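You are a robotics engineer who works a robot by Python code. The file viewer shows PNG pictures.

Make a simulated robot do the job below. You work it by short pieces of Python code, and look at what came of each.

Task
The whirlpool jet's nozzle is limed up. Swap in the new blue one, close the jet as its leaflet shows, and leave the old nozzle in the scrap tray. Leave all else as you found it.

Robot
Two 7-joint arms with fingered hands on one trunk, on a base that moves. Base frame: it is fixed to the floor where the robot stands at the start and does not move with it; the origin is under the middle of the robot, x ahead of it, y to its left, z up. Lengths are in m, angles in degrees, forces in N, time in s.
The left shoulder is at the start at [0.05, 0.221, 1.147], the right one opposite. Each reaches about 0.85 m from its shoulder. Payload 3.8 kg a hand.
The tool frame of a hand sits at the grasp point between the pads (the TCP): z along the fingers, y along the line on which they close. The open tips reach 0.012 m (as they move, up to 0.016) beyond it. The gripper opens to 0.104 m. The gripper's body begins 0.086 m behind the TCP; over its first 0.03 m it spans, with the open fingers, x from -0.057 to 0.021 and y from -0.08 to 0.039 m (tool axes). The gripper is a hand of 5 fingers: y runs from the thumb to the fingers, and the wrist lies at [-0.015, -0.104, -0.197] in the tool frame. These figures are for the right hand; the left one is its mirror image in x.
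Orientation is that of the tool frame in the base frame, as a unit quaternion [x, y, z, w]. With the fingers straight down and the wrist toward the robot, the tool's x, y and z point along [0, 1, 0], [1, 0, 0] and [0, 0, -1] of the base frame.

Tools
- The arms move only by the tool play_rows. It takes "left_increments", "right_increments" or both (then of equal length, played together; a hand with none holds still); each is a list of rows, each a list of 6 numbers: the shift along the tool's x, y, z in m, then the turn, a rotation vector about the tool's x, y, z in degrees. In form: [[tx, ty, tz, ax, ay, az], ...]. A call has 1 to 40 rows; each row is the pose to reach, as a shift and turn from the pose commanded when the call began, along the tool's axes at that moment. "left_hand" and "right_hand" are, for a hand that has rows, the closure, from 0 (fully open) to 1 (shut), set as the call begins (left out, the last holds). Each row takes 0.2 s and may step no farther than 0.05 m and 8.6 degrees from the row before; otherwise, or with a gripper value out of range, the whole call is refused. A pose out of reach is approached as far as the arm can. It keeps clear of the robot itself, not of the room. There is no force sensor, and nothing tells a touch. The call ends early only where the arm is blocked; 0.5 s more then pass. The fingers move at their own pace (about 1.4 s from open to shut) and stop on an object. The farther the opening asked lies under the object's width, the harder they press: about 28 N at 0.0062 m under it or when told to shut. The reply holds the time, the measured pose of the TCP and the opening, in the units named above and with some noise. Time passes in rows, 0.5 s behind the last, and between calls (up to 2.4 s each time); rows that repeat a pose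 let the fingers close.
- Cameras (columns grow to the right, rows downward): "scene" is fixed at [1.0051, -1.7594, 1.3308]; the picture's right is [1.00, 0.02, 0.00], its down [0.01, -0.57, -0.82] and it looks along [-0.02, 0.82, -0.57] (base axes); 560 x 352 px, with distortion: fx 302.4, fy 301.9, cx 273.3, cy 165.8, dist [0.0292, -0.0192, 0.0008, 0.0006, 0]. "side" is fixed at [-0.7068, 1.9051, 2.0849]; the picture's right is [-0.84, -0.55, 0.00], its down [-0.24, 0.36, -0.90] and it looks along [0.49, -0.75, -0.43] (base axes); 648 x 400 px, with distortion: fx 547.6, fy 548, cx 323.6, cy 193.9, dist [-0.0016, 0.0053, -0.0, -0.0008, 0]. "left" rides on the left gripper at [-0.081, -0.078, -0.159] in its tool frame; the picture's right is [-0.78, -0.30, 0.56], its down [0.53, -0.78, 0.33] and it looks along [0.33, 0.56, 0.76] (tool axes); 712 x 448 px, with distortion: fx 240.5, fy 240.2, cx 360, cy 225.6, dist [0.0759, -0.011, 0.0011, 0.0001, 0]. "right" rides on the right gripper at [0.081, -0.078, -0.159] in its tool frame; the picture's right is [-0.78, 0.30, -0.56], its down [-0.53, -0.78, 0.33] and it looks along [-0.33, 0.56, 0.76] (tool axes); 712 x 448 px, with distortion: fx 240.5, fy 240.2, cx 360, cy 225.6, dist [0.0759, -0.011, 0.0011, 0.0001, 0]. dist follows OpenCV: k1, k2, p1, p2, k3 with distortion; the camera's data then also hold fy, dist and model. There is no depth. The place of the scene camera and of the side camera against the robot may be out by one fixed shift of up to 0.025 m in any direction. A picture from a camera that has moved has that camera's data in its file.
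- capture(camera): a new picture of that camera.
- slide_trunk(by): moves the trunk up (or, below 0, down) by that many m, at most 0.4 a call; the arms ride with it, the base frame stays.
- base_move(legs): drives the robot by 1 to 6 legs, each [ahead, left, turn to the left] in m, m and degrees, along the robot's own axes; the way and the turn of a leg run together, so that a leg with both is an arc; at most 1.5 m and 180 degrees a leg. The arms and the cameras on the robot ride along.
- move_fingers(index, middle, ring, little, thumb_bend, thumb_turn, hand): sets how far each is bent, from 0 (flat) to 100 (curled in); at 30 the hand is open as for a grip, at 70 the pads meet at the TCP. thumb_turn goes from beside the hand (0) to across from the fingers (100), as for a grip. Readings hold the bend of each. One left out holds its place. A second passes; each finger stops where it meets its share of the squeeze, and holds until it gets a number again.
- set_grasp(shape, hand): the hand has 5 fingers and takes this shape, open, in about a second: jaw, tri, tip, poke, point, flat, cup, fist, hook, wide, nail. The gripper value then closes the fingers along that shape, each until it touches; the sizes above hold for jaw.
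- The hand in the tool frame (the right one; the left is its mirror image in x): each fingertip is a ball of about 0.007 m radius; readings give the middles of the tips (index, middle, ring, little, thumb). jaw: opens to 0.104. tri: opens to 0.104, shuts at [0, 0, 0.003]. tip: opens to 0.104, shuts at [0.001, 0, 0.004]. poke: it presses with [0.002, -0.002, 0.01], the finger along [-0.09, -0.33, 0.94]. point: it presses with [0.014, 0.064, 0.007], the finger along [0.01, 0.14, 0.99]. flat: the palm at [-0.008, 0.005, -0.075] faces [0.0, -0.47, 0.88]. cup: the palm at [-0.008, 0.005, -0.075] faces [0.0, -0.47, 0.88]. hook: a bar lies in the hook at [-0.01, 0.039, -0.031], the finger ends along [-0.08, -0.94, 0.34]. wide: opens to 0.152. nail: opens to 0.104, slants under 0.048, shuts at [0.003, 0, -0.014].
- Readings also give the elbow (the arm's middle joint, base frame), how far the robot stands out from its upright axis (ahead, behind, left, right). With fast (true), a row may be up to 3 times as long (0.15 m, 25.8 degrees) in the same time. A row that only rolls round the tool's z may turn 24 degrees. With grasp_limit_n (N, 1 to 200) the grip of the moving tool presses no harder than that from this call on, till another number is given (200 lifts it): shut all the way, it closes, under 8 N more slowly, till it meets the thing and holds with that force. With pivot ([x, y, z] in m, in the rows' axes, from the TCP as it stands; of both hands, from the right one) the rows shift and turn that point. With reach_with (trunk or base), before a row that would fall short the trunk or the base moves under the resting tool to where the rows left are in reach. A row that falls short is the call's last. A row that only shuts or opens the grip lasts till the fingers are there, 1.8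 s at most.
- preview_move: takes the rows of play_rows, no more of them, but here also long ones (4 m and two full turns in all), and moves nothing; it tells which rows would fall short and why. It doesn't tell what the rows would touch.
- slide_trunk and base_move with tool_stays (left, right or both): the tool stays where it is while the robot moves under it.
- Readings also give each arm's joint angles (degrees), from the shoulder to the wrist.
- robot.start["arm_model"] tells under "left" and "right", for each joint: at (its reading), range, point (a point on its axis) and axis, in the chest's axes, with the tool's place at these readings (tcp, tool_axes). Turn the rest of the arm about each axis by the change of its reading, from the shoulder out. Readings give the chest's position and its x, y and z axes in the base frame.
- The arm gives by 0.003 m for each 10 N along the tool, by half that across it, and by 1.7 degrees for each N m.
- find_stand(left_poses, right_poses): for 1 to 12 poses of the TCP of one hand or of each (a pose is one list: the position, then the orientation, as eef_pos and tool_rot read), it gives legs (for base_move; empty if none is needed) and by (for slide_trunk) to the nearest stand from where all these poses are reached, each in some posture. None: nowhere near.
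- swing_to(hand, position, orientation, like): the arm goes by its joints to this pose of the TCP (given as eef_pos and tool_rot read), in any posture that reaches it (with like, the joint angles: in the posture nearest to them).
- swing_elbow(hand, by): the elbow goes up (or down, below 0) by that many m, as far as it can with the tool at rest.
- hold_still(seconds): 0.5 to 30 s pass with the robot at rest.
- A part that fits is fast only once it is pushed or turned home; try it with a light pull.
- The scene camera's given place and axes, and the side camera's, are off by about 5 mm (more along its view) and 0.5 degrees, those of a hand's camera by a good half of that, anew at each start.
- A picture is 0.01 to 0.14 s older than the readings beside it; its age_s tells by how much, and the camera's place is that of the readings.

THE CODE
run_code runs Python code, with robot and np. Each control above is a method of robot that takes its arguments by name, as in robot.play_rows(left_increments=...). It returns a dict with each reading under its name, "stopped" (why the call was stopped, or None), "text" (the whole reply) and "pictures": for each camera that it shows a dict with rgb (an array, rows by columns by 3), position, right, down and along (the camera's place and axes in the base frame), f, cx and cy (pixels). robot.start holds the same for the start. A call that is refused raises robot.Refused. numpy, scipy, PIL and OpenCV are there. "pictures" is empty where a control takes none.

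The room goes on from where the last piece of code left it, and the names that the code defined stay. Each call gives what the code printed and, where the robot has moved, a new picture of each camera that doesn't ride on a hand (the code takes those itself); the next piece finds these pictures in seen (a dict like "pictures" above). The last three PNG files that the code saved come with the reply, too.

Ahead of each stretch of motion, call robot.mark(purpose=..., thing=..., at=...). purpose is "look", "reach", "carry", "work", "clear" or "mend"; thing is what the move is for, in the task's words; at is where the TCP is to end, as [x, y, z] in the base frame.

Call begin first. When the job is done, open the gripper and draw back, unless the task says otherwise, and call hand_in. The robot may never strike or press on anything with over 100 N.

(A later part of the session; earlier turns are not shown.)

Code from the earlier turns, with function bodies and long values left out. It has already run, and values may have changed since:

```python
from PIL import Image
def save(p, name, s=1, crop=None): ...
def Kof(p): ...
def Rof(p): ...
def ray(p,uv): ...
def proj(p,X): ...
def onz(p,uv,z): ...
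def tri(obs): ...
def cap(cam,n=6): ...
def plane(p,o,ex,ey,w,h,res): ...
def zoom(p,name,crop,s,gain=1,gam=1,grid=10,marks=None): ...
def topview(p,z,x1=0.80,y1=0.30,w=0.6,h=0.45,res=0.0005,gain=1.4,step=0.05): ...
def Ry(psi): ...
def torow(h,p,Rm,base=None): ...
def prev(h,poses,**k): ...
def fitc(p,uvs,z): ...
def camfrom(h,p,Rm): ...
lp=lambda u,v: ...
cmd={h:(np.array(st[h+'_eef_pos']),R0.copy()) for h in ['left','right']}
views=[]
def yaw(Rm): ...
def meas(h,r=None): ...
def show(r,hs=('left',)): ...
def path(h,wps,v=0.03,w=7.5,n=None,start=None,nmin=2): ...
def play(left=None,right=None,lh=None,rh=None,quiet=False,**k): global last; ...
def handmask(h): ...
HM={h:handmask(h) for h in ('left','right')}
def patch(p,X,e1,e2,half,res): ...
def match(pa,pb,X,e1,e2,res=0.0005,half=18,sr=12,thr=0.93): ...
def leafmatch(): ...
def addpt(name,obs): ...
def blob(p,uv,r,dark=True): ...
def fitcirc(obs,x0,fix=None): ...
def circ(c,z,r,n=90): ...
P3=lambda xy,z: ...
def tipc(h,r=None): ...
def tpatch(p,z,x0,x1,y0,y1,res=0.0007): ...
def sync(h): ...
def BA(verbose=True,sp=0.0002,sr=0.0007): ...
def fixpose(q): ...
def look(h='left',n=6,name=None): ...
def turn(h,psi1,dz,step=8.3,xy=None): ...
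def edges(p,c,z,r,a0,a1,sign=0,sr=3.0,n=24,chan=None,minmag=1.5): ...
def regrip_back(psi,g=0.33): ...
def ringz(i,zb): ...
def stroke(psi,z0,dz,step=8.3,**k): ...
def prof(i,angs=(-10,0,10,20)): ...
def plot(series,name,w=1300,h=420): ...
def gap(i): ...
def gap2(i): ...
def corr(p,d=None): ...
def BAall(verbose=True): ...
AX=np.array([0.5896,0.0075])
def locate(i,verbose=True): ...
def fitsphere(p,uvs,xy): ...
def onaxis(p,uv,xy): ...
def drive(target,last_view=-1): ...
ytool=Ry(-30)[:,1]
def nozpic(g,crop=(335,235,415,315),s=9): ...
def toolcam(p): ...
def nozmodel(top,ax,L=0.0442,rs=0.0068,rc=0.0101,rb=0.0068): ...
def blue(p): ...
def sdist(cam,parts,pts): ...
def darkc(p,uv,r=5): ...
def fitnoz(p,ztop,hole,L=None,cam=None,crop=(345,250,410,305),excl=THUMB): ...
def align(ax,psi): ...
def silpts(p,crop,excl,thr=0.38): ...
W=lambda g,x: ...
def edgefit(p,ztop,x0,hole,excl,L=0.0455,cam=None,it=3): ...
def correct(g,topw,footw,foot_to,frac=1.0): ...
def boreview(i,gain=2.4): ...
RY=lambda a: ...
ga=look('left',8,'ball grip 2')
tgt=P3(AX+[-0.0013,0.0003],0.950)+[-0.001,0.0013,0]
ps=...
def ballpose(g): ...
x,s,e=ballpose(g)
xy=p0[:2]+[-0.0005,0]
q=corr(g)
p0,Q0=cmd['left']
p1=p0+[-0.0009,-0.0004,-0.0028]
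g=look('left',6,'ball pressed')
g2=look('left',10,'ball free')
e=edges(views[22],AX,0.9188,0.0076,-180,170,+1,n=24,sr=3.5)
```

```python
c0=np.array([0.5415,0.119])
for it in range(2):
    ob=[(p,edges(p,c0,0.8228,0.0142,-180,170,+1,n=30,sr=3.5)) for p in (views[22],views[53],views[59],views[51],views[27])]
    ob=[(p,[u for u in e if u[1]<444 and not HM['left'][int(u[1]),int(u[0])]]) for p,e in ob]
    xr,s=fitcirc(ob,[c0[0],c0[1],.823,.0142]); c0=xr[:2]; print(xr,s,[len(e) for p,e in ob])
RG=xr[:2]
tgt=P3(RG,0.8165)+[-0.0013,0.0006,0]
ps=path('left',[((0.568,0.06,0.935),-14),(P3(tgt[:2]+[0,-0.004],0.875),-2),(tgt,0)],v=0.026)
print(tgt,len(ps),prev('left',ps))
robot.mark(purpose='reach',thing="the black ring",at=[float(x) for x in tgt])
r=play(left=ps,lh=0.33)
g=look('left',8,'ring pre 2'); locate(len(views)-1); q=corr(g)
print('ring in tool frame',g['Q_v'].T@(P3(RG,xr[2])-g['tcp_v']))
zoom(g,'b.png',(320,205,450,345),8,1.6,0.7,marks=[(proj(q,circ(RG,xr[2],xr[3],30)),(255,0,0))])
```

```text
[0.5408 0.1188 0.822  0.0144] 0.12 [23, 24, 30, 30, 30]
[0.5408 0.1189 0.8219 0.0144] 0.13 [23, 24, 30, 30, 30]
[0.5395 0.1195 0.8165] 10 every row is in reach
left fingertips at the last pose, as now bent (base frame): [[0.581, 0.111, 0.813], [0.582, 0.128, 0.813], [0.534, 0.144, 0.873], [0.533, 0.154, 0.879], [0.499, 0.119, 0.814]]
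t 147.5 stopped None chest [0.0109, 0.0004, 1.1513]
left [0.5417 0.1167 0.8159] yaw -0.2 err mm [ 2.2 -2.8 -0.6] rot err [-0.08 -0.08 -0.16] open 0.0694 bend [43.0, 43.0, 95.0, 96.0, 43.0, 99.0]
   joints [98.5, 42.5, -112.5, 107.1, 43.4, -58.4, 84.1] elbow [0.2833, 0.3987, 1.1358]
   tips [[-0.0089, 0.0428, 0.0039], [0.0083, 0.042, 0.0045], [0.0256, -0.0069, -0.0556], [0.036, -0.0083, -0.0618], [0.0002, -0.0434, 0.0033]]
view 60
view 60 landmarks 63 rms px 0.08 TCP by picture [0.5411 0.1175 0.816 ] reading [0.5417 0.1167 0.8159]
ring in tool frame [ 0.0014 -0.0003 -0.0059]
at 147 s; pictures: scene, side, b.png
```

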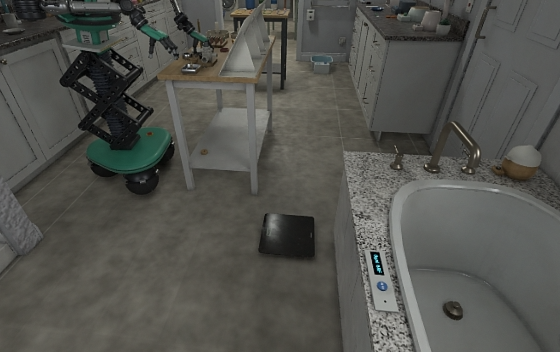

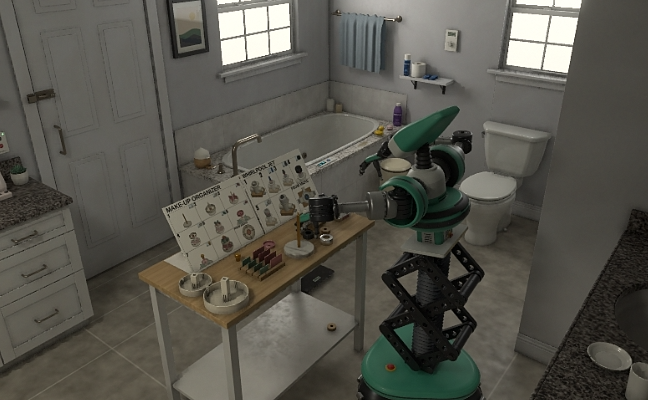

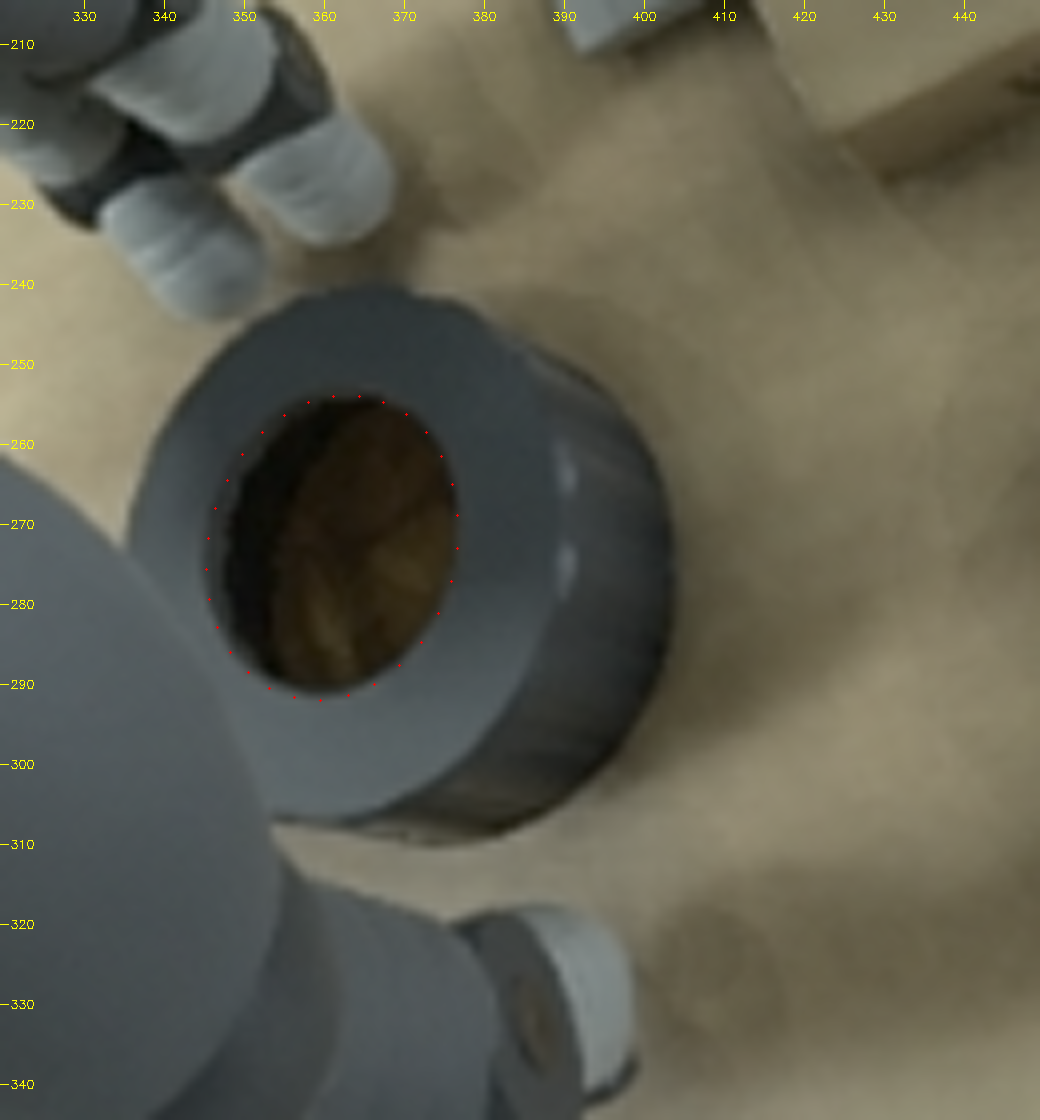

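```python
p0,Q0=cmd['left']; p1=p0+[0,0.0012,0.0003]
r=play(left=[(p1,Q0)]*6,lh=1.0,grasp_limit_n=200)
ga=look('left',8,'ring grip 2'); locate(len(views)-1)
def ringpose(g,ztop=-0.0058):
    """ring's top centre and bottom centre in the tool frame, from the hole's edge and the skirt's near lower edge"""
    T=g['tcp_v']; c=W(g,np.array([0.0005,0.0,ztop]))
    e=edges(g,c[:2],c[2],0.0143,-180,170,0,n=36,sr=3,minmag=2)
    x,s=fitcirc([(g,e)],[c[0],c[1],0,.0143],fix=[None,None,c[2],0.0143])
    eb=edges(g,x[:2],c[2]-0.022,0.0247,-50,65,+1,n=20,sr=3)
    xb,sb=fitcirc([(g,eb)],[x[0],x[1],0,.0247],fix=[None,None,c[2]-0.022,0.0247])
    print('ring top',x[:3],s,'bottom',xb[:3],sb,'| in tool',(g['Q_v'].T@(x[:3]-T)*1000).round(1),(g['Q_v'].T@(xb[:3]-T)*1000).round(1))
    return x[:3],xb[:3],np.r_[e,eb]
ringpose(views[60]); ringpose(ga)
tgt=P3(AX,0.915)+[-0.0008,0.0,0]
ps=path('left',[(p1+[0,-0.002,0.05],3),((0.556,0.08,0.935),30),(P3(tgt[:2]+[-0.002,0.004],0.95),72),(P3(tgt[:2],0.936),80),(tgt,80)],v=0.025)
for p,Q in ps: print(p.round(4),round(yaw(Q)),round(p[2]-0.016,4),round(np.linalg.norm(p[:2]-AX),4))
print(prev('left',ps))
```

```text
t 149.1 stopped None chest [0.0108, 0.0004, 1.1512]
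left [0.5406 0.1196 0.8171] yaw -0.2 err mm [ 1.1 -1.1  0.3] rot err [-0.08 -0.08 -0.16] open 0.0421 bend [55.0, 55.0, 97.0, 98.0, 55.0, 100.0]
   joints [98.6, 42.9, -112.5, 107.2, 43.4, -58.3, 83.9] elbow [0.279, 0.4032, 1.1348]
   tips [[-0.0089, 0.0272, 0.0045], [0.0091, 0.0271, 0.0039], [0.0249, -0.0063, -0.0579], [0.0354, -0.008, -0.0633], [0.0, -0.0321, 0.0024]]
view 61
view 61 landmarks 64 rms px 0.11 TCP by picture [0.5408 0.1192 0.8169] reading [0.5406 0.1196 0.8171]
ring top [0.5411 0.1187 0.8218] 0.67 bottom [0.5403 0.1174 0.7998] 0.25 | in tool [ 1.3 -0.  -5.8] [-0.  -0.8 16.2]
ring top [0.539  0.1187 0.8227] 0.29 bottom [0.538  0.1172 0.8007] 0.33 | in tool [-0.6 -1.8 -5.8] [-2.  -2.8 16.2]
[0.5395 0.1205 0.8306] 1 0.8146 0.1236
[0.5395 0.1199 0.847 ] 2 0.831 0.123
[0.5395 0.1188 0.8645] 3 0.8485 0.1221
[0.5407 0.1151 0.8834] 8 0.8674 0.1182
[0.5445 0.106  0.9045] 15 0.8885 0.1083
[0.5501 0.0933 0.9234] 22 0.9074 0.0945
[0.5558 0.0806 0.9347] 30 0.9187 0.0805
[0.5613 0.068  0.9394] 37 0.9234 0.0668
[0.5676 0.0537 0.9433] 45 0.9273 0.0511
[0.574  0.0394 0.9463] 52 0.9303 0.0356
[0.5796 0.0269 0.9485] 59 0.9325 0.0218
[0.584  0.0173 0.9496] 66 0.9336 0.0113
[0.5868 0.0114 0.95  ] 72 0.934 0.0048
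[0.5885 0.008  0.9417] 78 0.9257 0.0012
[0.5888 0.0075 0.9292] 80 0.9132 0.0008
[0.5888 0.0075 0.915 ] 80 0.899 0.0008
every row is in reach
left fingertips at the last pose, as now bent (base frame): [[0.603, 0.032, 0.911], [0.586, 0.035, 0.911], [0.564, 0.004, 0.973], [0.553, 0.005, 0.979], [0.584, -0.025, 0.912]]
at 149 s; pictures: scene, side
```

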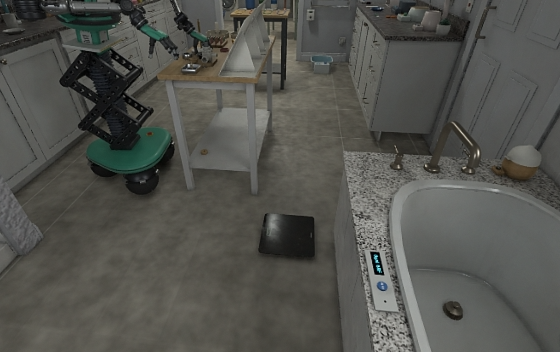

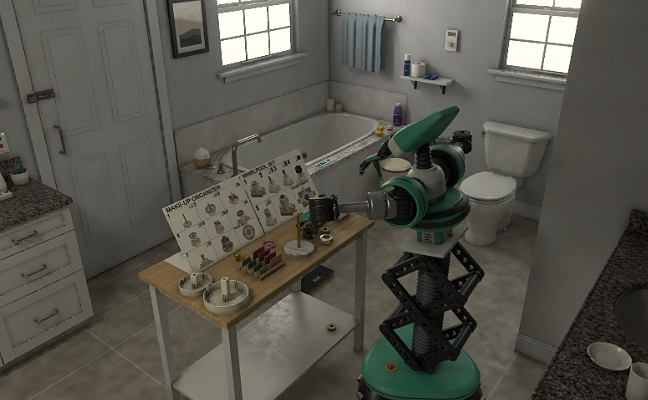

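```python
tgt=P3(AX,0.916)+[-0.0007,0.0005,0]
ps=path('left',[(p1+[0,-0.002,0.05],3),((0.556,0.08,0.937),30),(P3(tgt[:2]+[-0.002,0.004],0.952),72),(P3(tgt[:2],0.938),80),(P3(tgt[:2],0.926),80)],v=0.025)+[(P3(tgt[:2],0.919),Ry(80)),(tgt,Ry(80))]
robot.mark(purpose='carry',thing="the black ring, onto the jet's thread",at=[0.589,0.008,0.903])
r=play(left=ps)
g=look('left',10,'ring over'); locate(len(views)-1); q=corr(g)
t_,b_,e=ringpose(g,-0.005); print(AX)
zoom(g,'b.png',(320,215,450,345),9,1.6,0.7,marks=[(e,(255,0,0)),(proj(q,circ(AX,0.880,0.034,60)),(0,255,0)),(proj(q,circ(AX,0.9188,0.0076,30)),(0,255,255))])
```

```text
t 153.0 stopped None chest [0.01, -0.0004, 1.1534]
left [0.5898 0.0074 0.9167] yaw 80.0 err mm [ 0.9 -0.6  0.7] rot err [ 0.11 -0.01  0.02] open 0.037 bend [55.0, 56.0, 100.0, 100.0, 55.0, 100.0]
   joints [98.2, -8.7, -98.4, 44.2, 68.0, -109.0, 129.2] elbow [0.3346, 0.1493, 1.1429]
   tips [[-0.0105, 0.0262, 0.0035], [0.0084, 0.0266, 0.0035], [0.0255, -0.0038, -0.0661], [0.0369, -0.005, -0.0697], [0.0, -0.0321, 0.0024]]
view 62
view 62 landmarks 67 rms px 0.16 TCP by picture [0.5902 0.0075 0.9168] reading [0.5898 0.0074 0.9167]
ring top [0.59   0.0056 0.9218] 1.37 bottom [0.5914 0.0041 0.8998] 0.23 | in tool [-0.2 -1.9 -5. ] [-1.7 -3.1 17. ]
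[0.5896 0.0075]
at 153 s; pictures: scene, side, b.png
```

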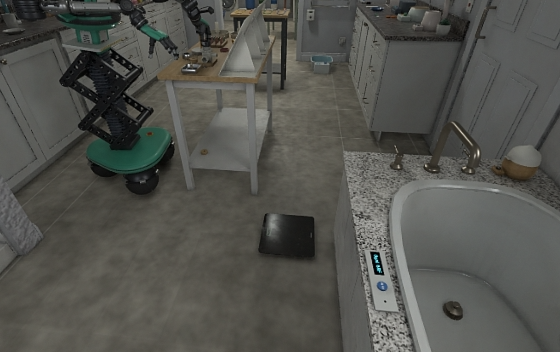

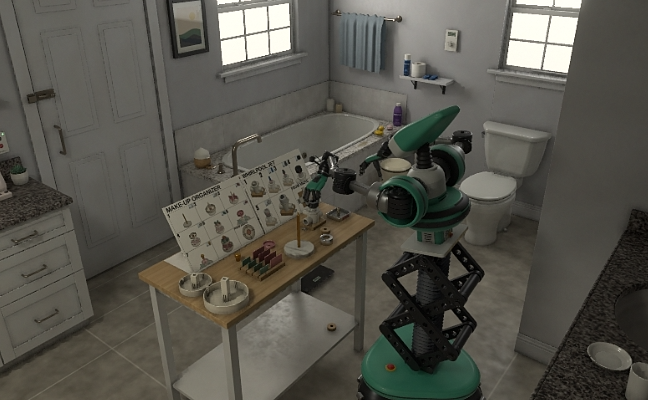

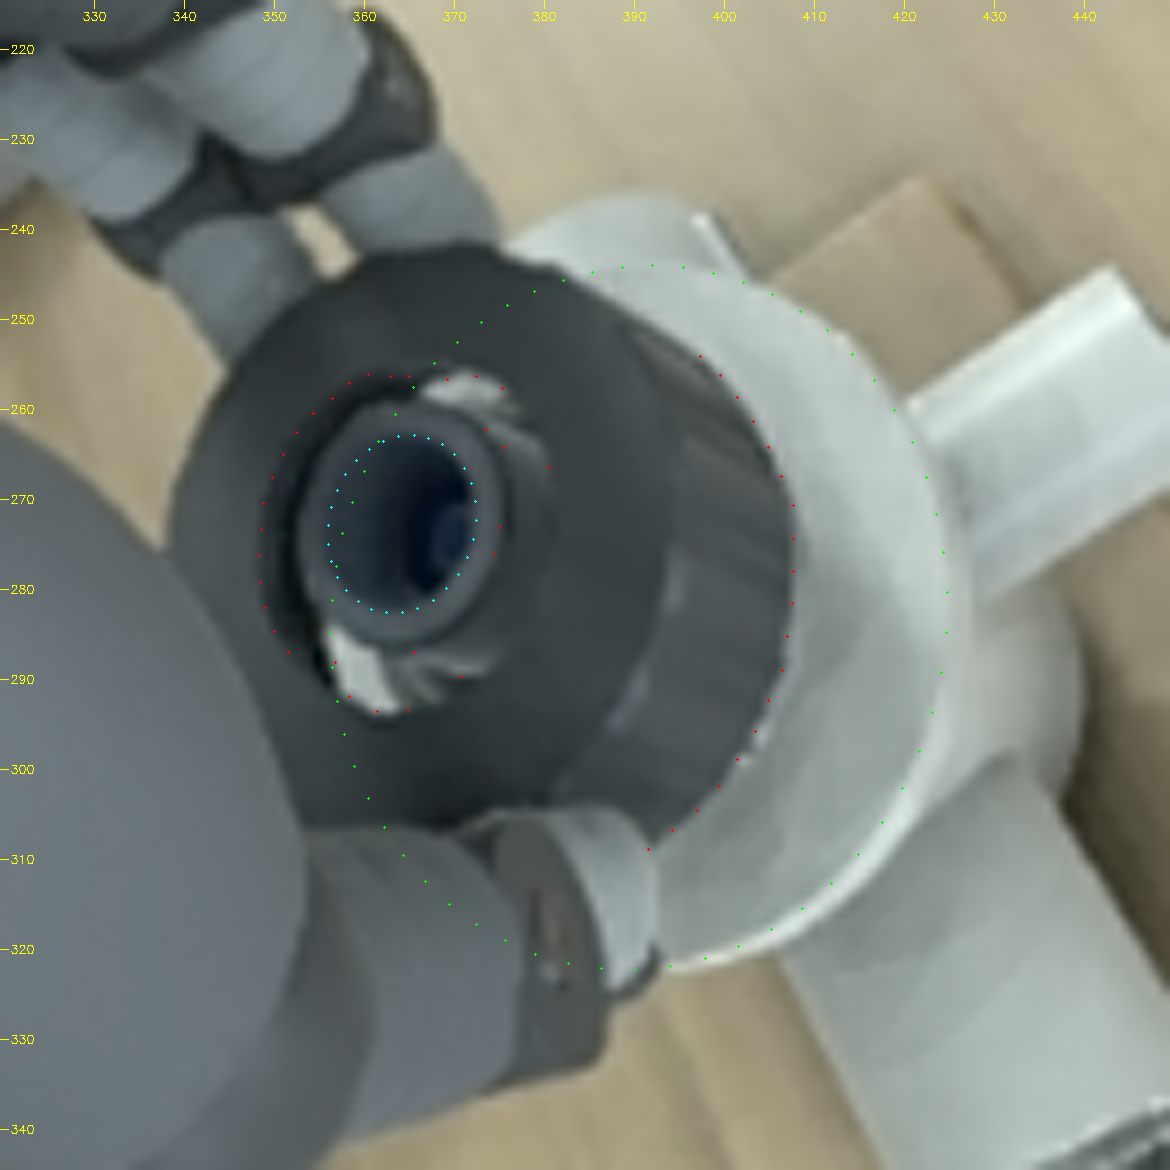

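```python
p0,Q0=cmd['left']; xy=p0[:2]+[-0.0006,0.0024]
r=play(left=[(P3(xy,z),Q0) for z in (0.9145,0.9125,0.909,0.906,0.904,0.9028)])
g=look('left',10,'ring on'); locate(len(views)-1); q=corr(g)
t_,b_,e=ringpose(g,-0.005); print(AX,gap2(len(views)-1))
zoom(g,'b.png',(320,215,450,345),9,1.6,0.7,marks=[(e,(255,0,0)),(proj(q,circ(AX,0.880,0.034,60)),(0,255,0)),(proj(q,circ(AX,0.9188,0.0076,30)),(0,255,255))])
```

```text
t 154.6 stopped None chest [0.0087, 0.0, 1.1552]
left [0.5887 0.0094 0.9061] yaw 79.9 err mm [ 0.4 -1.   3.3] rot err [ 0.08 -0.35 -0.1 ] open 0.0372 bend [55.0, 56.0, 100.0, 100.0, 55.0, 100.0]
   joints [97.5, -8.4, -100.2, 44.5, 68.8, -107.4, 129.9] elbow [0.3323, 0.1498, 1.1427]
   tips [[-0.009, 0.0263, 0.004], [0.0091, 0.0259, 0.0033], [0.0255, -0.0038, -0.0661], [0.0369, -0.005, -0.0697], [-0.0008, -0.032, 0.0029]]
view 63
view 63 landmarks 59 rms px 0.11 TCP by picture [0.5895 0.0101 0.9062] reading [0.5887 0.0094 0.9061]
ring top [0.5892 0.0095 0.9112] 1.17 bottom [0.5911 0.0106 0.8892] 0.51 | in tool [ 0.2 -0.6 -5. ] [-1.4  0.7 17. ]
[0.5896 0.0075] 13.3
at 155 s; pictures: scene, side, b.png
```

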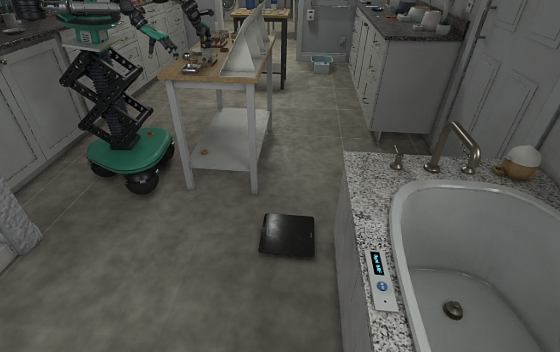

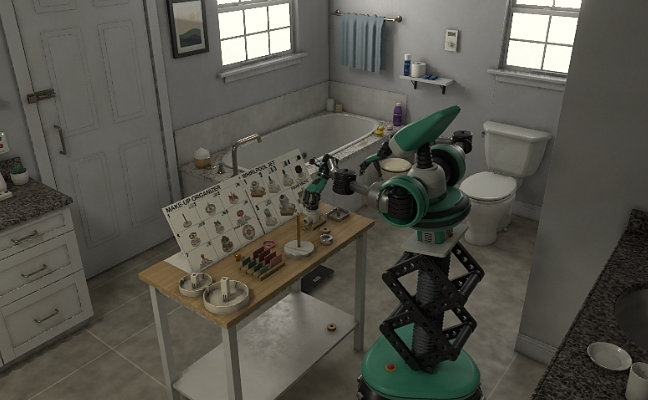

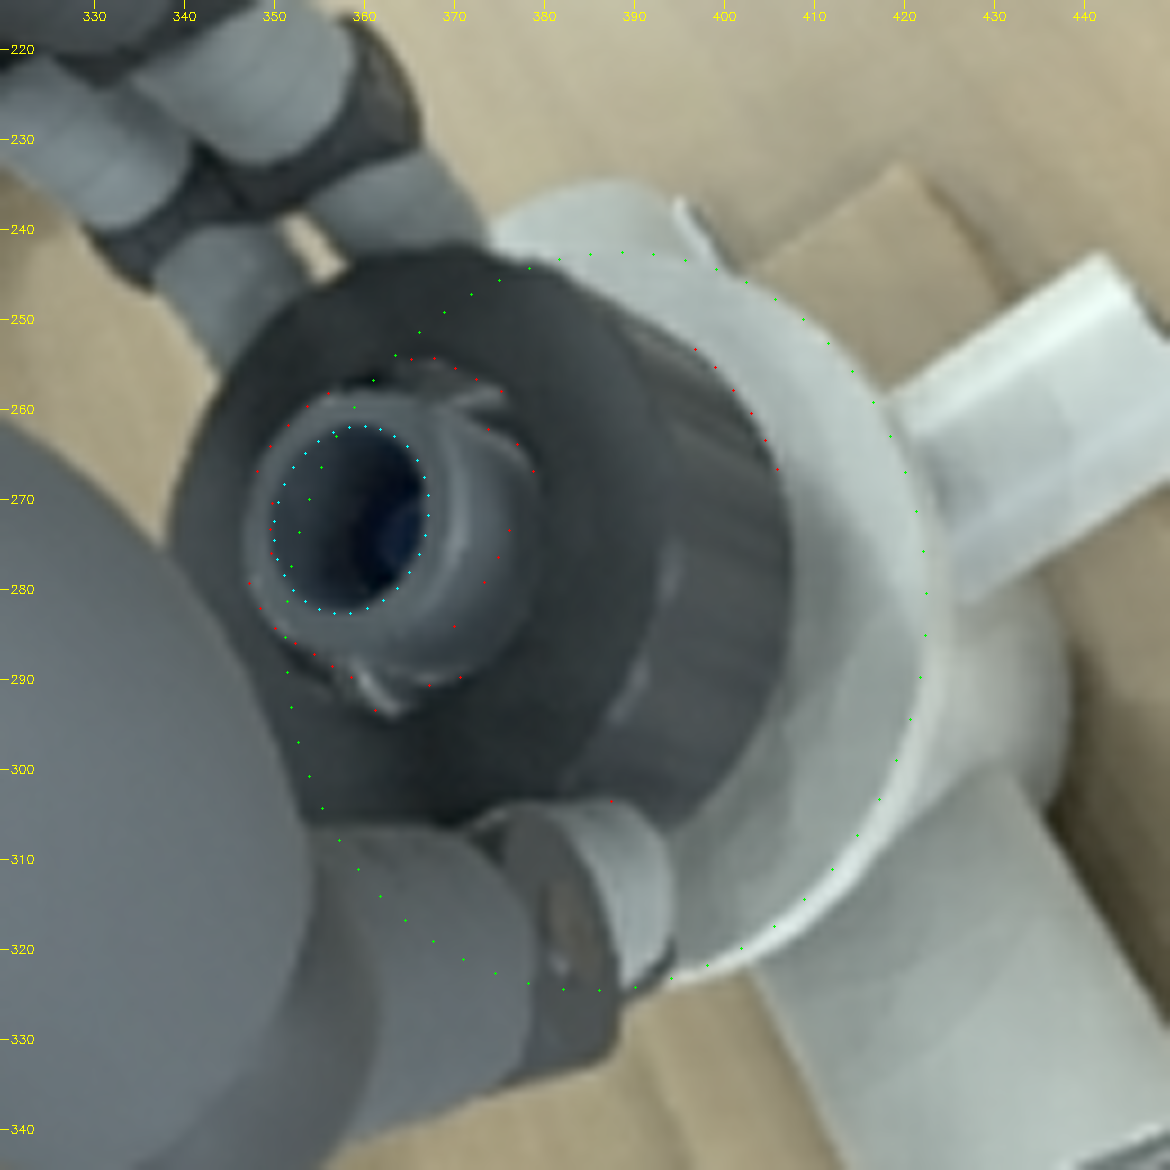

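```python
def screw(psi0,psi1,z0,z1,off=-0.0012,c=None,step=8.3):
    c=AX+[-0.0008,0.0006] if c is None else c
    D=psi1-psi0; N=int(np.ceil(abs(D)/step))+2
    w=np.ones(N); w[0]=w[-1]=0.35; w[1]=w[-2]=0.75; s=np.r_[0,np.cumsum(w)/w.sum()]
    return [(P3(c,z0+(z1-z0)*a)-Ry(psi0+D*a)@np.array([0,off,0]),Ry(psi0+D*a)) for a in s]
ps=screw(80,-80,0.9034,0.9020,off=-0.0017)[1:]
print(prev('left',ps))
robot.mark(purpose='work',thing="screw the black ring down",at=[0.589,0.007,0.902])
r=play(left=ps)
g=look('left',8,'screw 1'); locate(len(views)-1); q=corr(g)
def ringrise(i):
    p=views[i]
    if 'tcp_v' not in p: locate(i,False)
    zb=p['tcp_v'][2]-0.0175
    for it in range(2):
        eb=edges(p,AX,zb,0.0255,-45,60,+1,sr=3.5); zb=fitcirc([(p,eb)],[0,0,.88,.0255],fix=[AX[0],AX[1],None,0.0255])[0][2]
    return round(float(zb),4)
print('ring bottom, earlier views',[(i,ringrise(i)) for i in (7,8,10,12,14,16,18)],[(i,ringrise(i)) for i in (9,11,13,15,17,19,63)],'now',ringrise(len(views)-1))
zoom(g,'b.png',(320,215,450,345),9,1.6,0.7,marks=[(proj(q,circ(AX,0.880,0.034,60)),(0,255,0)),(proj(q,circ(AX,0.9188,0.0076,30)),(0,255,255))])
```

```text
every row is in reach
left fingertips at the last pose, as now bent (base frame): [[0.587, -0.022, 0.898], [0.604, -0.019, 0.898], [0.614, 0.014, 0.968], [0.626, 0.017, 0.972], [0.584, 0.037, 0.899]]
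t 159.2 stopped None chest [0.0105, 0.0002, 1.1524]
left [0.5902 0.0045 0.9046] yaw -79.6 err mm [ 1.1 -1.9  2.6] rot err [-0.43 -0.38  0.44] open 0.0365 bend [55.0, 56.0, 100.0, 100.0, 55.0, 100.0]
   joints [91.5, 24.6, -86.9, 68.1, 108.8, -58.7, -43.6] elbow [0.3256, 0.3194, 1.1168]
   tips [[-0.009, 0.0263, 0.004], [0.0091, 0.0259, 0.0033], [0.0255, -0.0038, -0.0661], [0.0369, -0.005, -0.0697], [0.0009, -0.0319, 0.0033]]
view 64
view 64 landmarks 28 rms px 0.06 TCP by picture [0.5902 0.0052 0.9044] reading [0.5902 0.0045 0.9046]
ring bottom, earlier views [(7, 0.8811), (8, 0.8814), (10, 0.8823), (12, 0.8837), (14, 0.8848), (16, 0.8862), (18, 0.8878)] [(9, 0.8819), (11, 0.8829), (13, 0.8842), (15, 0.8856), (17, 0.8866), (19, 0.8867), (63, 0.8882)] now 0.8872
at 159 s; pictures: scene, side, b.png
```

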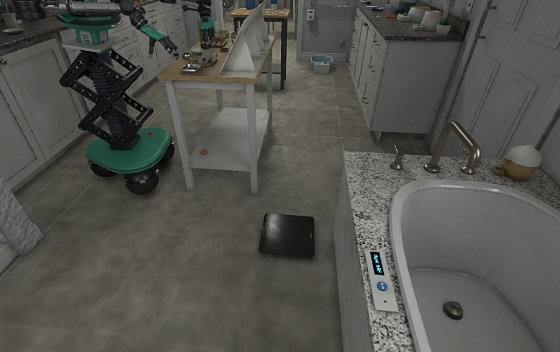

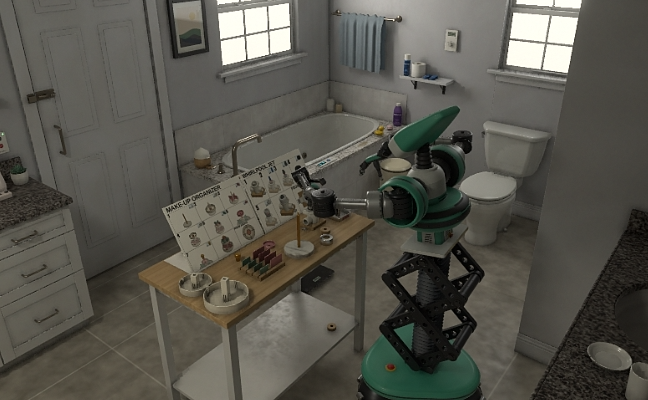

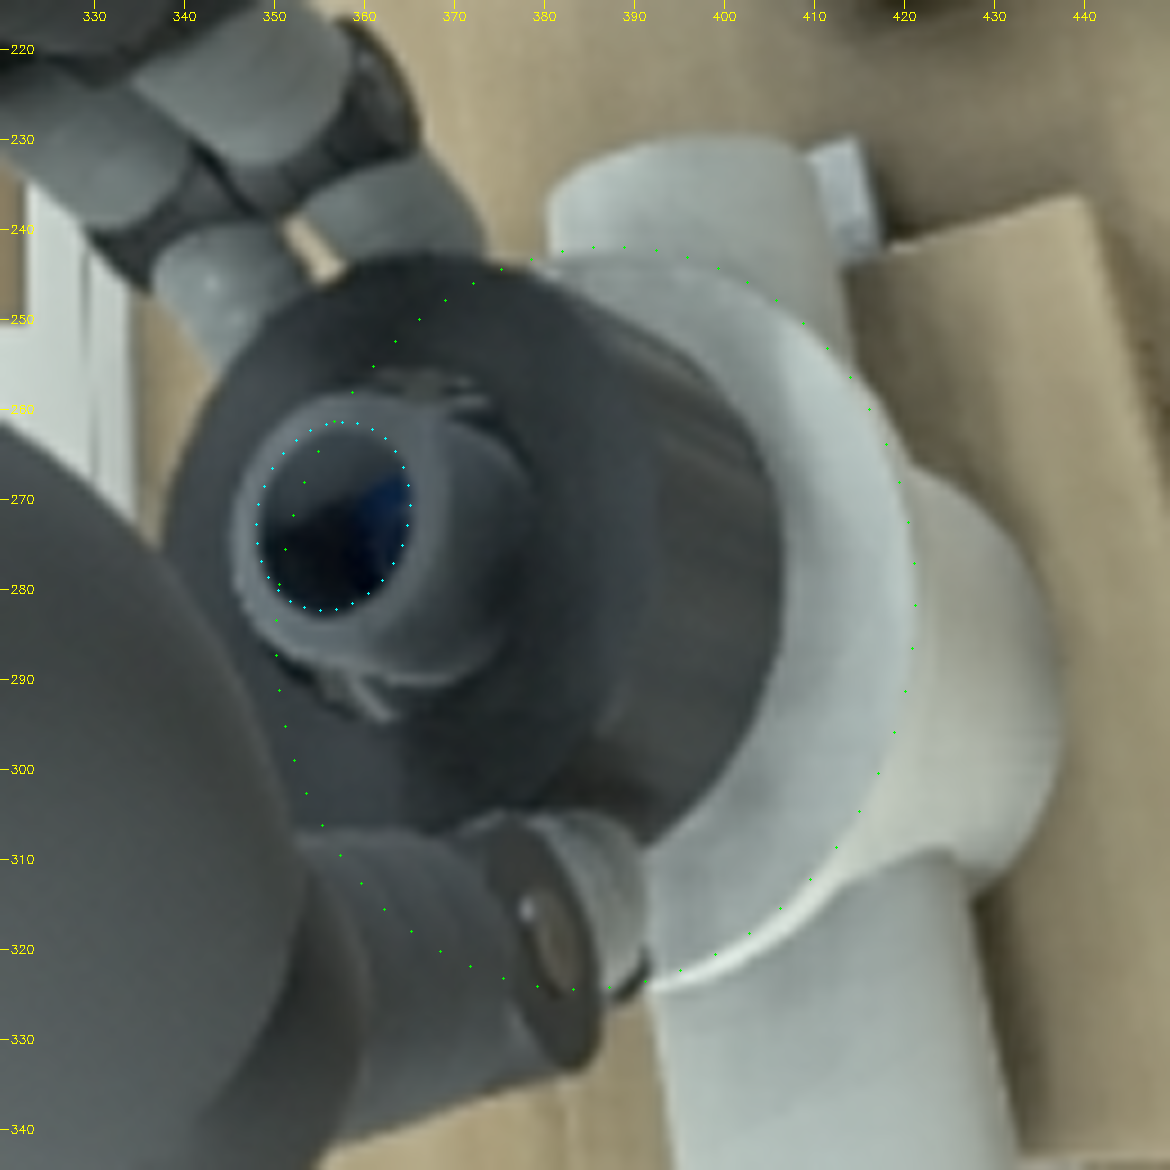

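```python
def screwstroke(z0,psi0=80,psi1=-80,dz=-0.0018):
    r=play(left=[cmd['left']]+turn('left',psi0,0,step=16),lh=0.33,quiet=True)
    ps=screw(psi0,psi1,z0,z0+dz)
    r=play(left=[ps[0]]*4+ps[1:],lh=1.0)
    g=look('left',8,'screw'); locate(len(views)-1); z=ringrise(len(views)-1); print('ring bottom',z,'above seat mm',round((z-0.8811)*1000,1))
    return g,z
ga,z=screwstroke(0.9022)
assert z<0.8867
gb,z=screwstroke(z+0.015)
Image.fromarray(np.concatenate([zoom(x,None,(325,220,435,335),6,1.6,0.7) for x in (ga,gb)],1)).save('b.png')
```

```text
t 168.9 stopped None chest [0.0104, -0.0001, 1.1532]
left [0.5908 0.0053 0.9013] yaw -79.9 err mm [ 1.8 -1.6  0.9] rot err [-0.25  0.21  0.1 ] open 0.0371 bend [55.0, 55.0, 100.0, 100.0, 55.0, 100.0]
   joints [89.7, 24.1, -85.0, 67.1, 107.6, -59.8, -44.4] elbow [0.3272, 0.314, 1.109]
   tips [[-0.0088, 0.0273, 0.0044], [0.0087, 0.0263, 0.0041], [0.0247, -0.005, -0.0654], [0.0369, -0.0048, -0.0701], [0.0003, -0.0309, 0.0023]]
view 65
view 65 landmarks 29 rms px 0.07 TCP by picture [0.5901 0.0058 0.9013] reading [0.5908 0.0053 0.9013]
ring bottom 0.8864 above seat mm 5.3
t 178.6 stopped None chest [0.0121, -0.0001, 1.151]
left [0.5901 0.0062 0.9006] yaw -80.0 err mm [ 1.1 -0.7  1. ] rot err [-0.11 -0.01 -0.02] open 0.0375 bend [55.0, 55.0, 100.0, 100.0, 55.0, 100.0]
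   joints [90.9, 24.4, -86.3, 67.7, 108.5, -59.4, -44.0] elbow [0.3281, 0.3159, 1.1117]
   tips [[-0.0095, 0.0274, 0.0037], [0.0091, 0.0266, 0.0036], [0.0251, -0.0049, -0.0652], [0.0371, -0.0061, -0.0705], [0.0014, -0.0306, 0.0032]]
view 66
view 66 landmarks 31 rms px 0.06 TCP by picture [0.5895 0.0063 0.8993] reading [0.5901 0.0062 0.9006]
ring bottom 0.8848 above seat mm 3.7
at 179 s; pictures: scene, side, b.png
```

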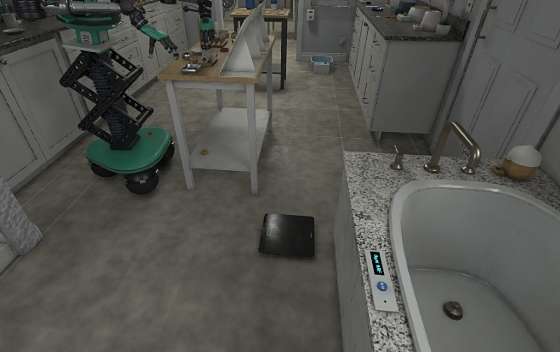

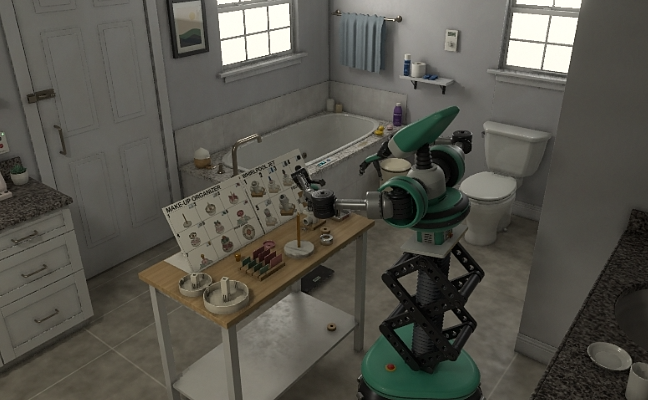

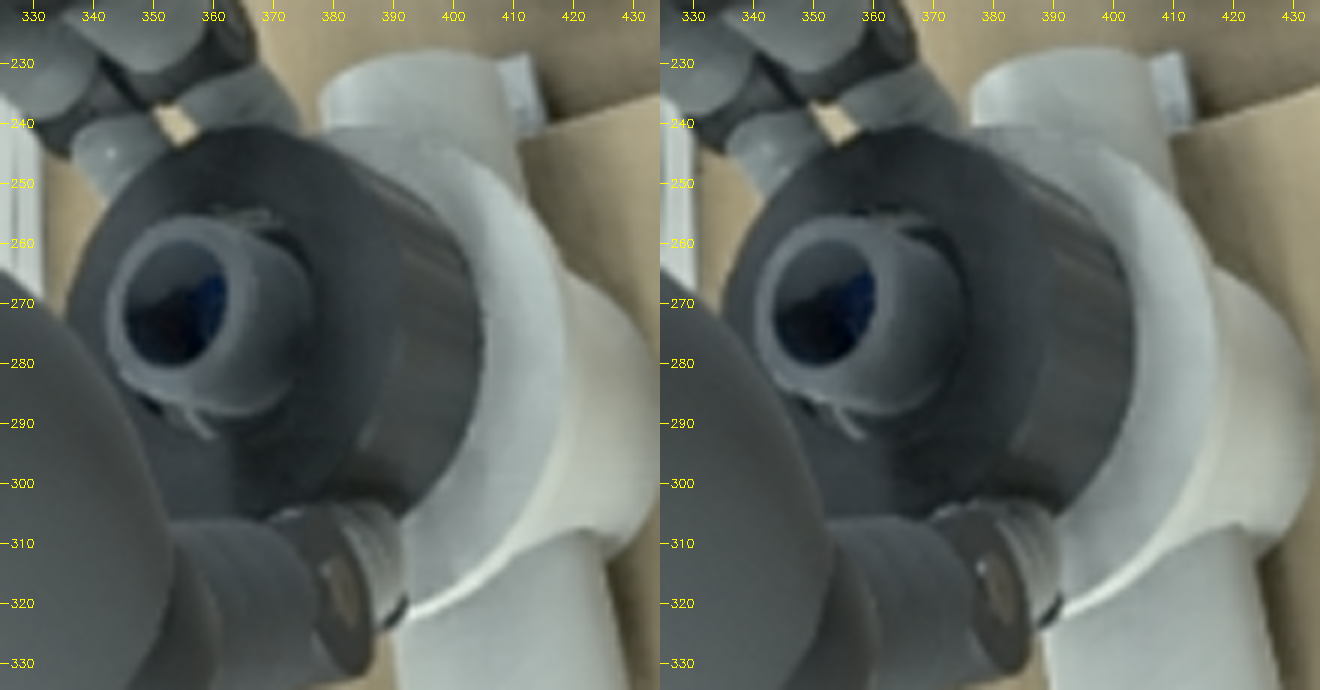

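```python
ga,z=screwstroke(z+0.0153)
assert 0.8825<z<0.8843
gb,z=screwstroke(z+0.0153)
Image.fromarray(np.concatenate([zoom(x,None,(325,220,435,335),6,1.6,0.7) for x in (ga,gb)],1)).save('b.png')
```

```text
t 188.5 stopped None chest [0.0108, 0.0005, 1.1517]
left [0.5902 0.0052 0.8977] yaw -79.9 err mm [ 1.2 -1.7 -0.6] rot err [-0.21 -0.25  0.1 ] open 0.038 bend [55.0, 55.0, 100.0, 100.0, 55.0, 100.0]
   joints [90.4, 24.4, -86.1, 67.7, 108.0, -59.1, -44.1] elbow [0.3272, 0.3159, 1.1096]
   tips [[-0.0086, 0.0267, 0.0035], [0.0091, 0.0266, 0.0037], [0.0245, -0.0046, -0.066], [0.036, -0.005, -0.0708], [-0.0006, -0.0316, 0.0019]]
view 67
view 67 landmarks 31 rms px 0.08 TCP by picture [0.5902 0.0057 0.8973] reading [0.5902 0.0052 0.8977]
ring bottom 0.8832 above seat mm 2.1
t 198.3 stopped None chest [0.0105, -0.0011, 1.1528]
left [0.5901 0.0068 0.8975] yaw -80.0 err mm [ 1.1 -0.1  0.8] rot err [-0.22 -0.13 -0.02] open 0.0373 bend [54.0, 55.0, 100.0, 100.0, 55.0, 100.0]
   joints [90.9, 24.4, -87.5, 67.5, 109.5, -58.4, -44.8] elbow [0.3255, 0.3152, 1.1151]
   tips [[-0.0085, 0.0269, 0.0049], [0.0086, 0.0267, 0.0038], [0.025, -0.0043, -0.0663], [0.0367, -0.0064, -0.0709], [-0.0001, -0.0313, 0.003]]
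view 68
view 68 landmarks 31 rms px 0.07 TCP by picture [0.5899 0.0066 0.8975] reading [0.5901 0.0068 0.8975]
ring bottom 0.8821 above seat mm 1.0
at 198 s; pictures: scene, side, b.png
```

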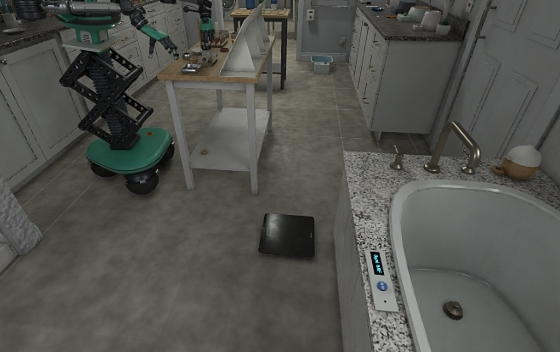

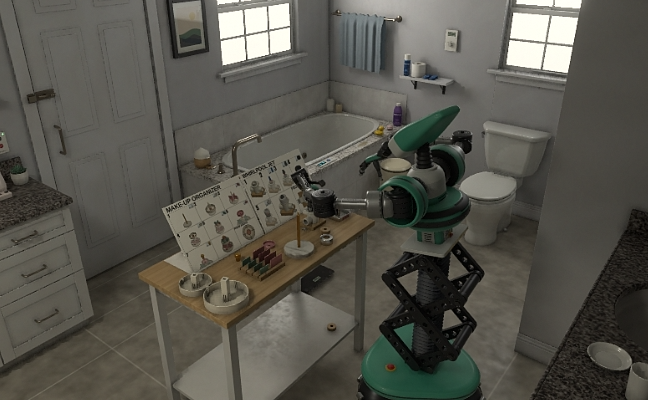

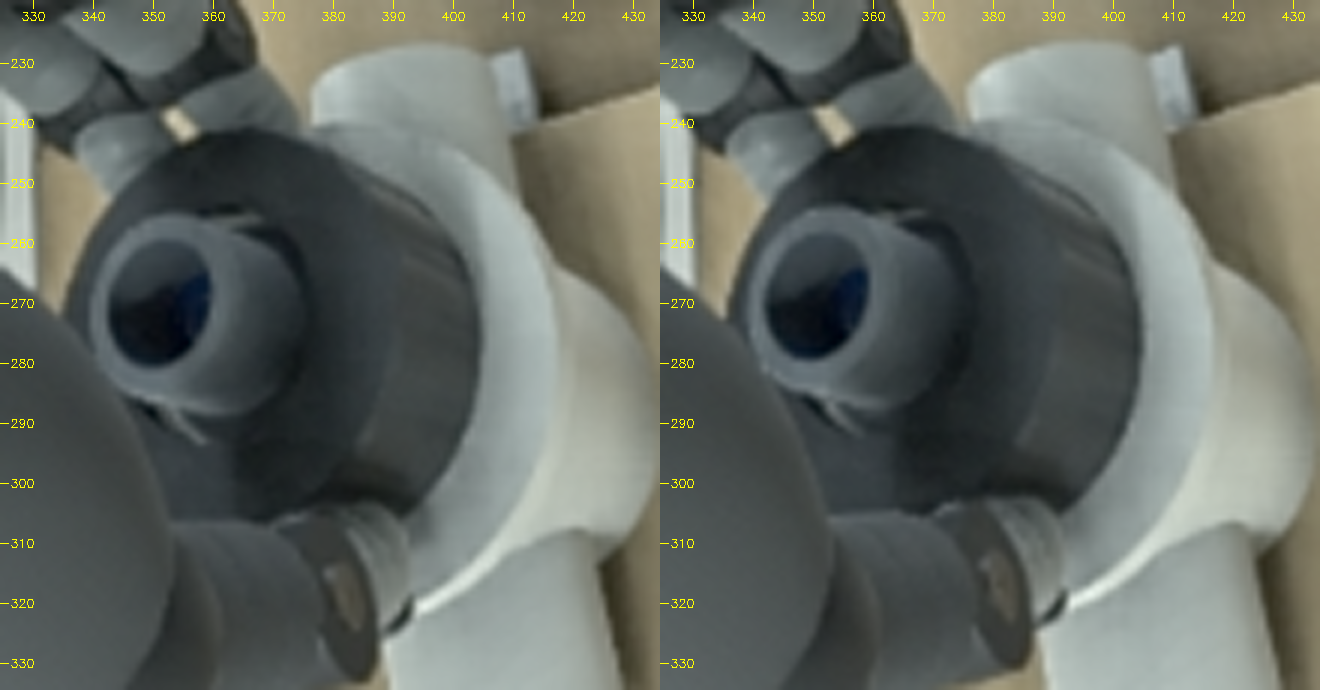

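```python
r=play(left=[cmd['left']]+turn('left',84,0,step=16),lh=0.33,quiet=True)
ps=screw(84,-36,0.8975,0.8962)
r=play(left=[ps[0]]*4+ps[1:],lh=1.0)
g=look('left',8,'screw 6a'); locate(len(views)-1); print('yaw by picture',round(yaw(g['Q_v']),2),'ring bottom',ringrise(len(views)-1))
ga=g
zoom(g,'b.png',(325,220,435,335),9,1.8,0.6)
```

```text
t 207.7 stopped None chest [0.0111, 0.0008, 1.1527]
left [0.5928 0.0077 0.8977] yaw -35.5 err mm [3.  0.3 1.5] rot err [-0.1  -0.31  0.51] open 0.0374 bend [54.0, 56.0, 100.0, 100.0, 55.0, 99.0]
   joints [99.0, 29.6, -99.9, 88.0, 72.3, -47.1, 31.2] elbow [0.3167, 0.3413, 1.1447]
   tips [[-0.0082, 0.0277, 0.0037], [0.0074, 0.0267, 0.0045], [0.0254, -0.0039, -0.0661], [0.0363, -0.0049, -0.0713], [-0.0039, -0.032, 0.0038]]
view 69
view 69 landmarks 102 rms px 0.07 TCP by picture [0.592  0.0077 0.8966] reading [0.5928 0.0077 0.8977]
yaw by picture -35.55 ring bottom 0.8808
at 208 s; pictures: scene, side, b.png
```

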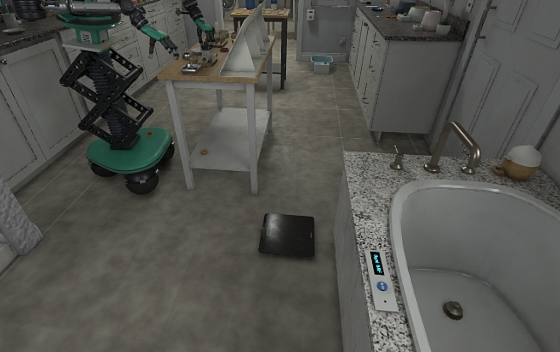

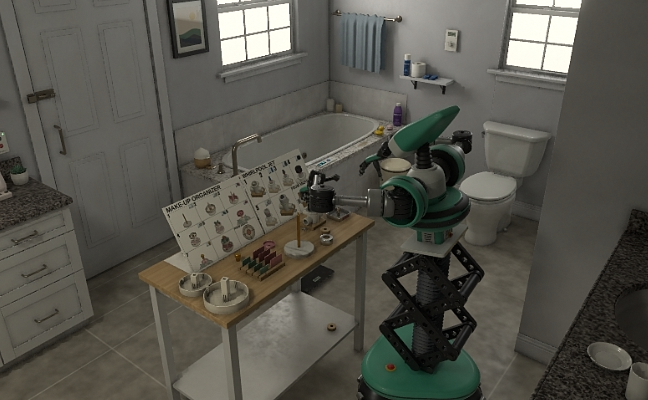

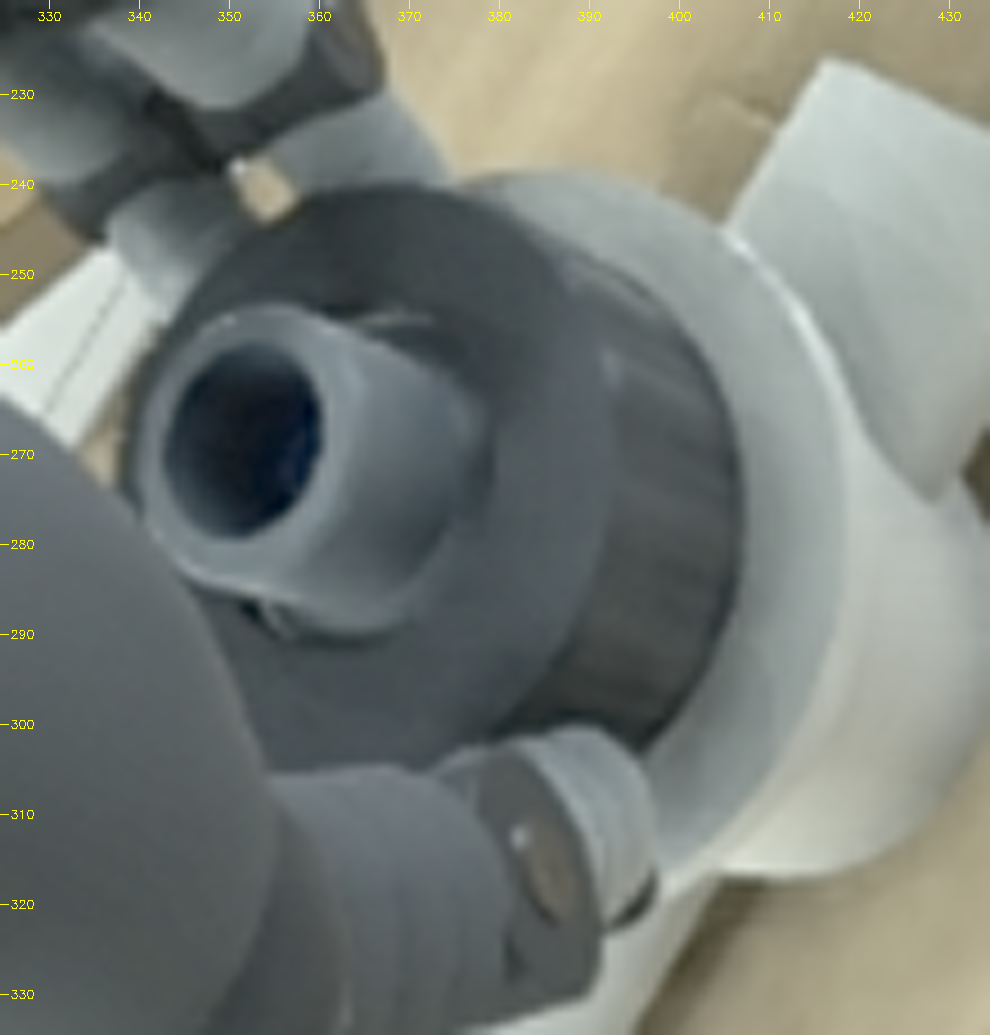

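```python
import inspect
print(cmd['left'][0], yaw(cmd['left'][1]))
```

```text
[0.5898 0.0074 0.8962] -36.0
at 208 s; pictures: none, as the robot has not moved
```

```python
robot.mark(purpose="work",thing="snug the black ring down",at=[0.5895,0.0072,0.8961])
r=play(left=screw(-36,-56,0.8962,0.8961)[1:])
print(yaw(meas('left')[1]), np.round(r['left_fingertips'],4))
```

```text
t 209.1 stopped None chest [0.0122, 0.0015, 1.152]
left [0.5937 0.0106 0.8962] yaw -54.0 err mm [4.2 3.5 0.1] rot err [-0.09 -0.51  2.  ] open 0.0374 bend [54.0, 58.0, 100.0, 100.0, 55.0, 95.0]
   joints [96.4, 29.6, -96.2, 81.3, 91.0, -45.5, -2.9] elbow [0.3193, 0.338, 1.1385]
   tips [[-0.0057, 0.0284, 0.0036], [0.0101, 0.0227, 0.0034], [0.0254, -0.0039, -0.0661], [0.0363, -0.0049, -0.0713], [-0.011, -0.0308, 0.0036]]
-54.00099672464373 [[-0.0057  0.0284  0.0036]
 [ 0.0101  0.0227  0.0034]
 [ 0.0254 -0.0039 -0.0661]
 [ 0.0363 -0.0049 -0.0713]
 [-0.011  -0.0308  0.0036]]
at 209 s; pictures: scene, side
```

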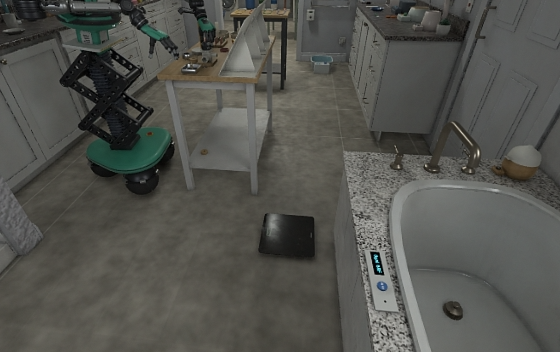

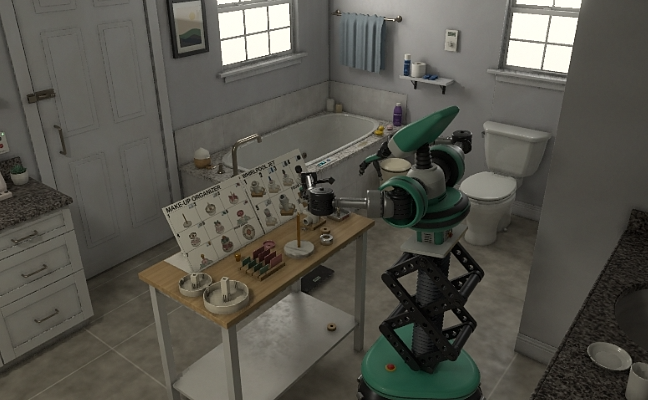

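```python
p=look('left',6,'ring tight'); i=len(views)-1
locate(i); print('ring bottom',ringrise(i))
from PIL import Image
a=robot.start['pictures']['side']['rgb']; b=seen['side']['rgb']
Image.fromarray(np.hstack([a[130:400,120:440],b[130:400,120:440]])).resize((1600,675),Image.LANCZOS).save('cmp.png')
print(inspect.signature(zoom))
Image.fromarray(np.clip(p['rgb'],0,255).astype(np.uint8)).resize((1424,896),Image.LANCZOS).save('now.png')
```

```text
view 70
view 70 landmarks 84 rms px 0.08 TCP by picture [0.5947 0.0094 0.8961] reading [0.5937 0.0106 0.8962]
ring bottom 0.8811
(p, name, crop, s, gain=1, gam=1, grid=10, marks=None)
at 209 s; pictures: cmp.png, now.png
```

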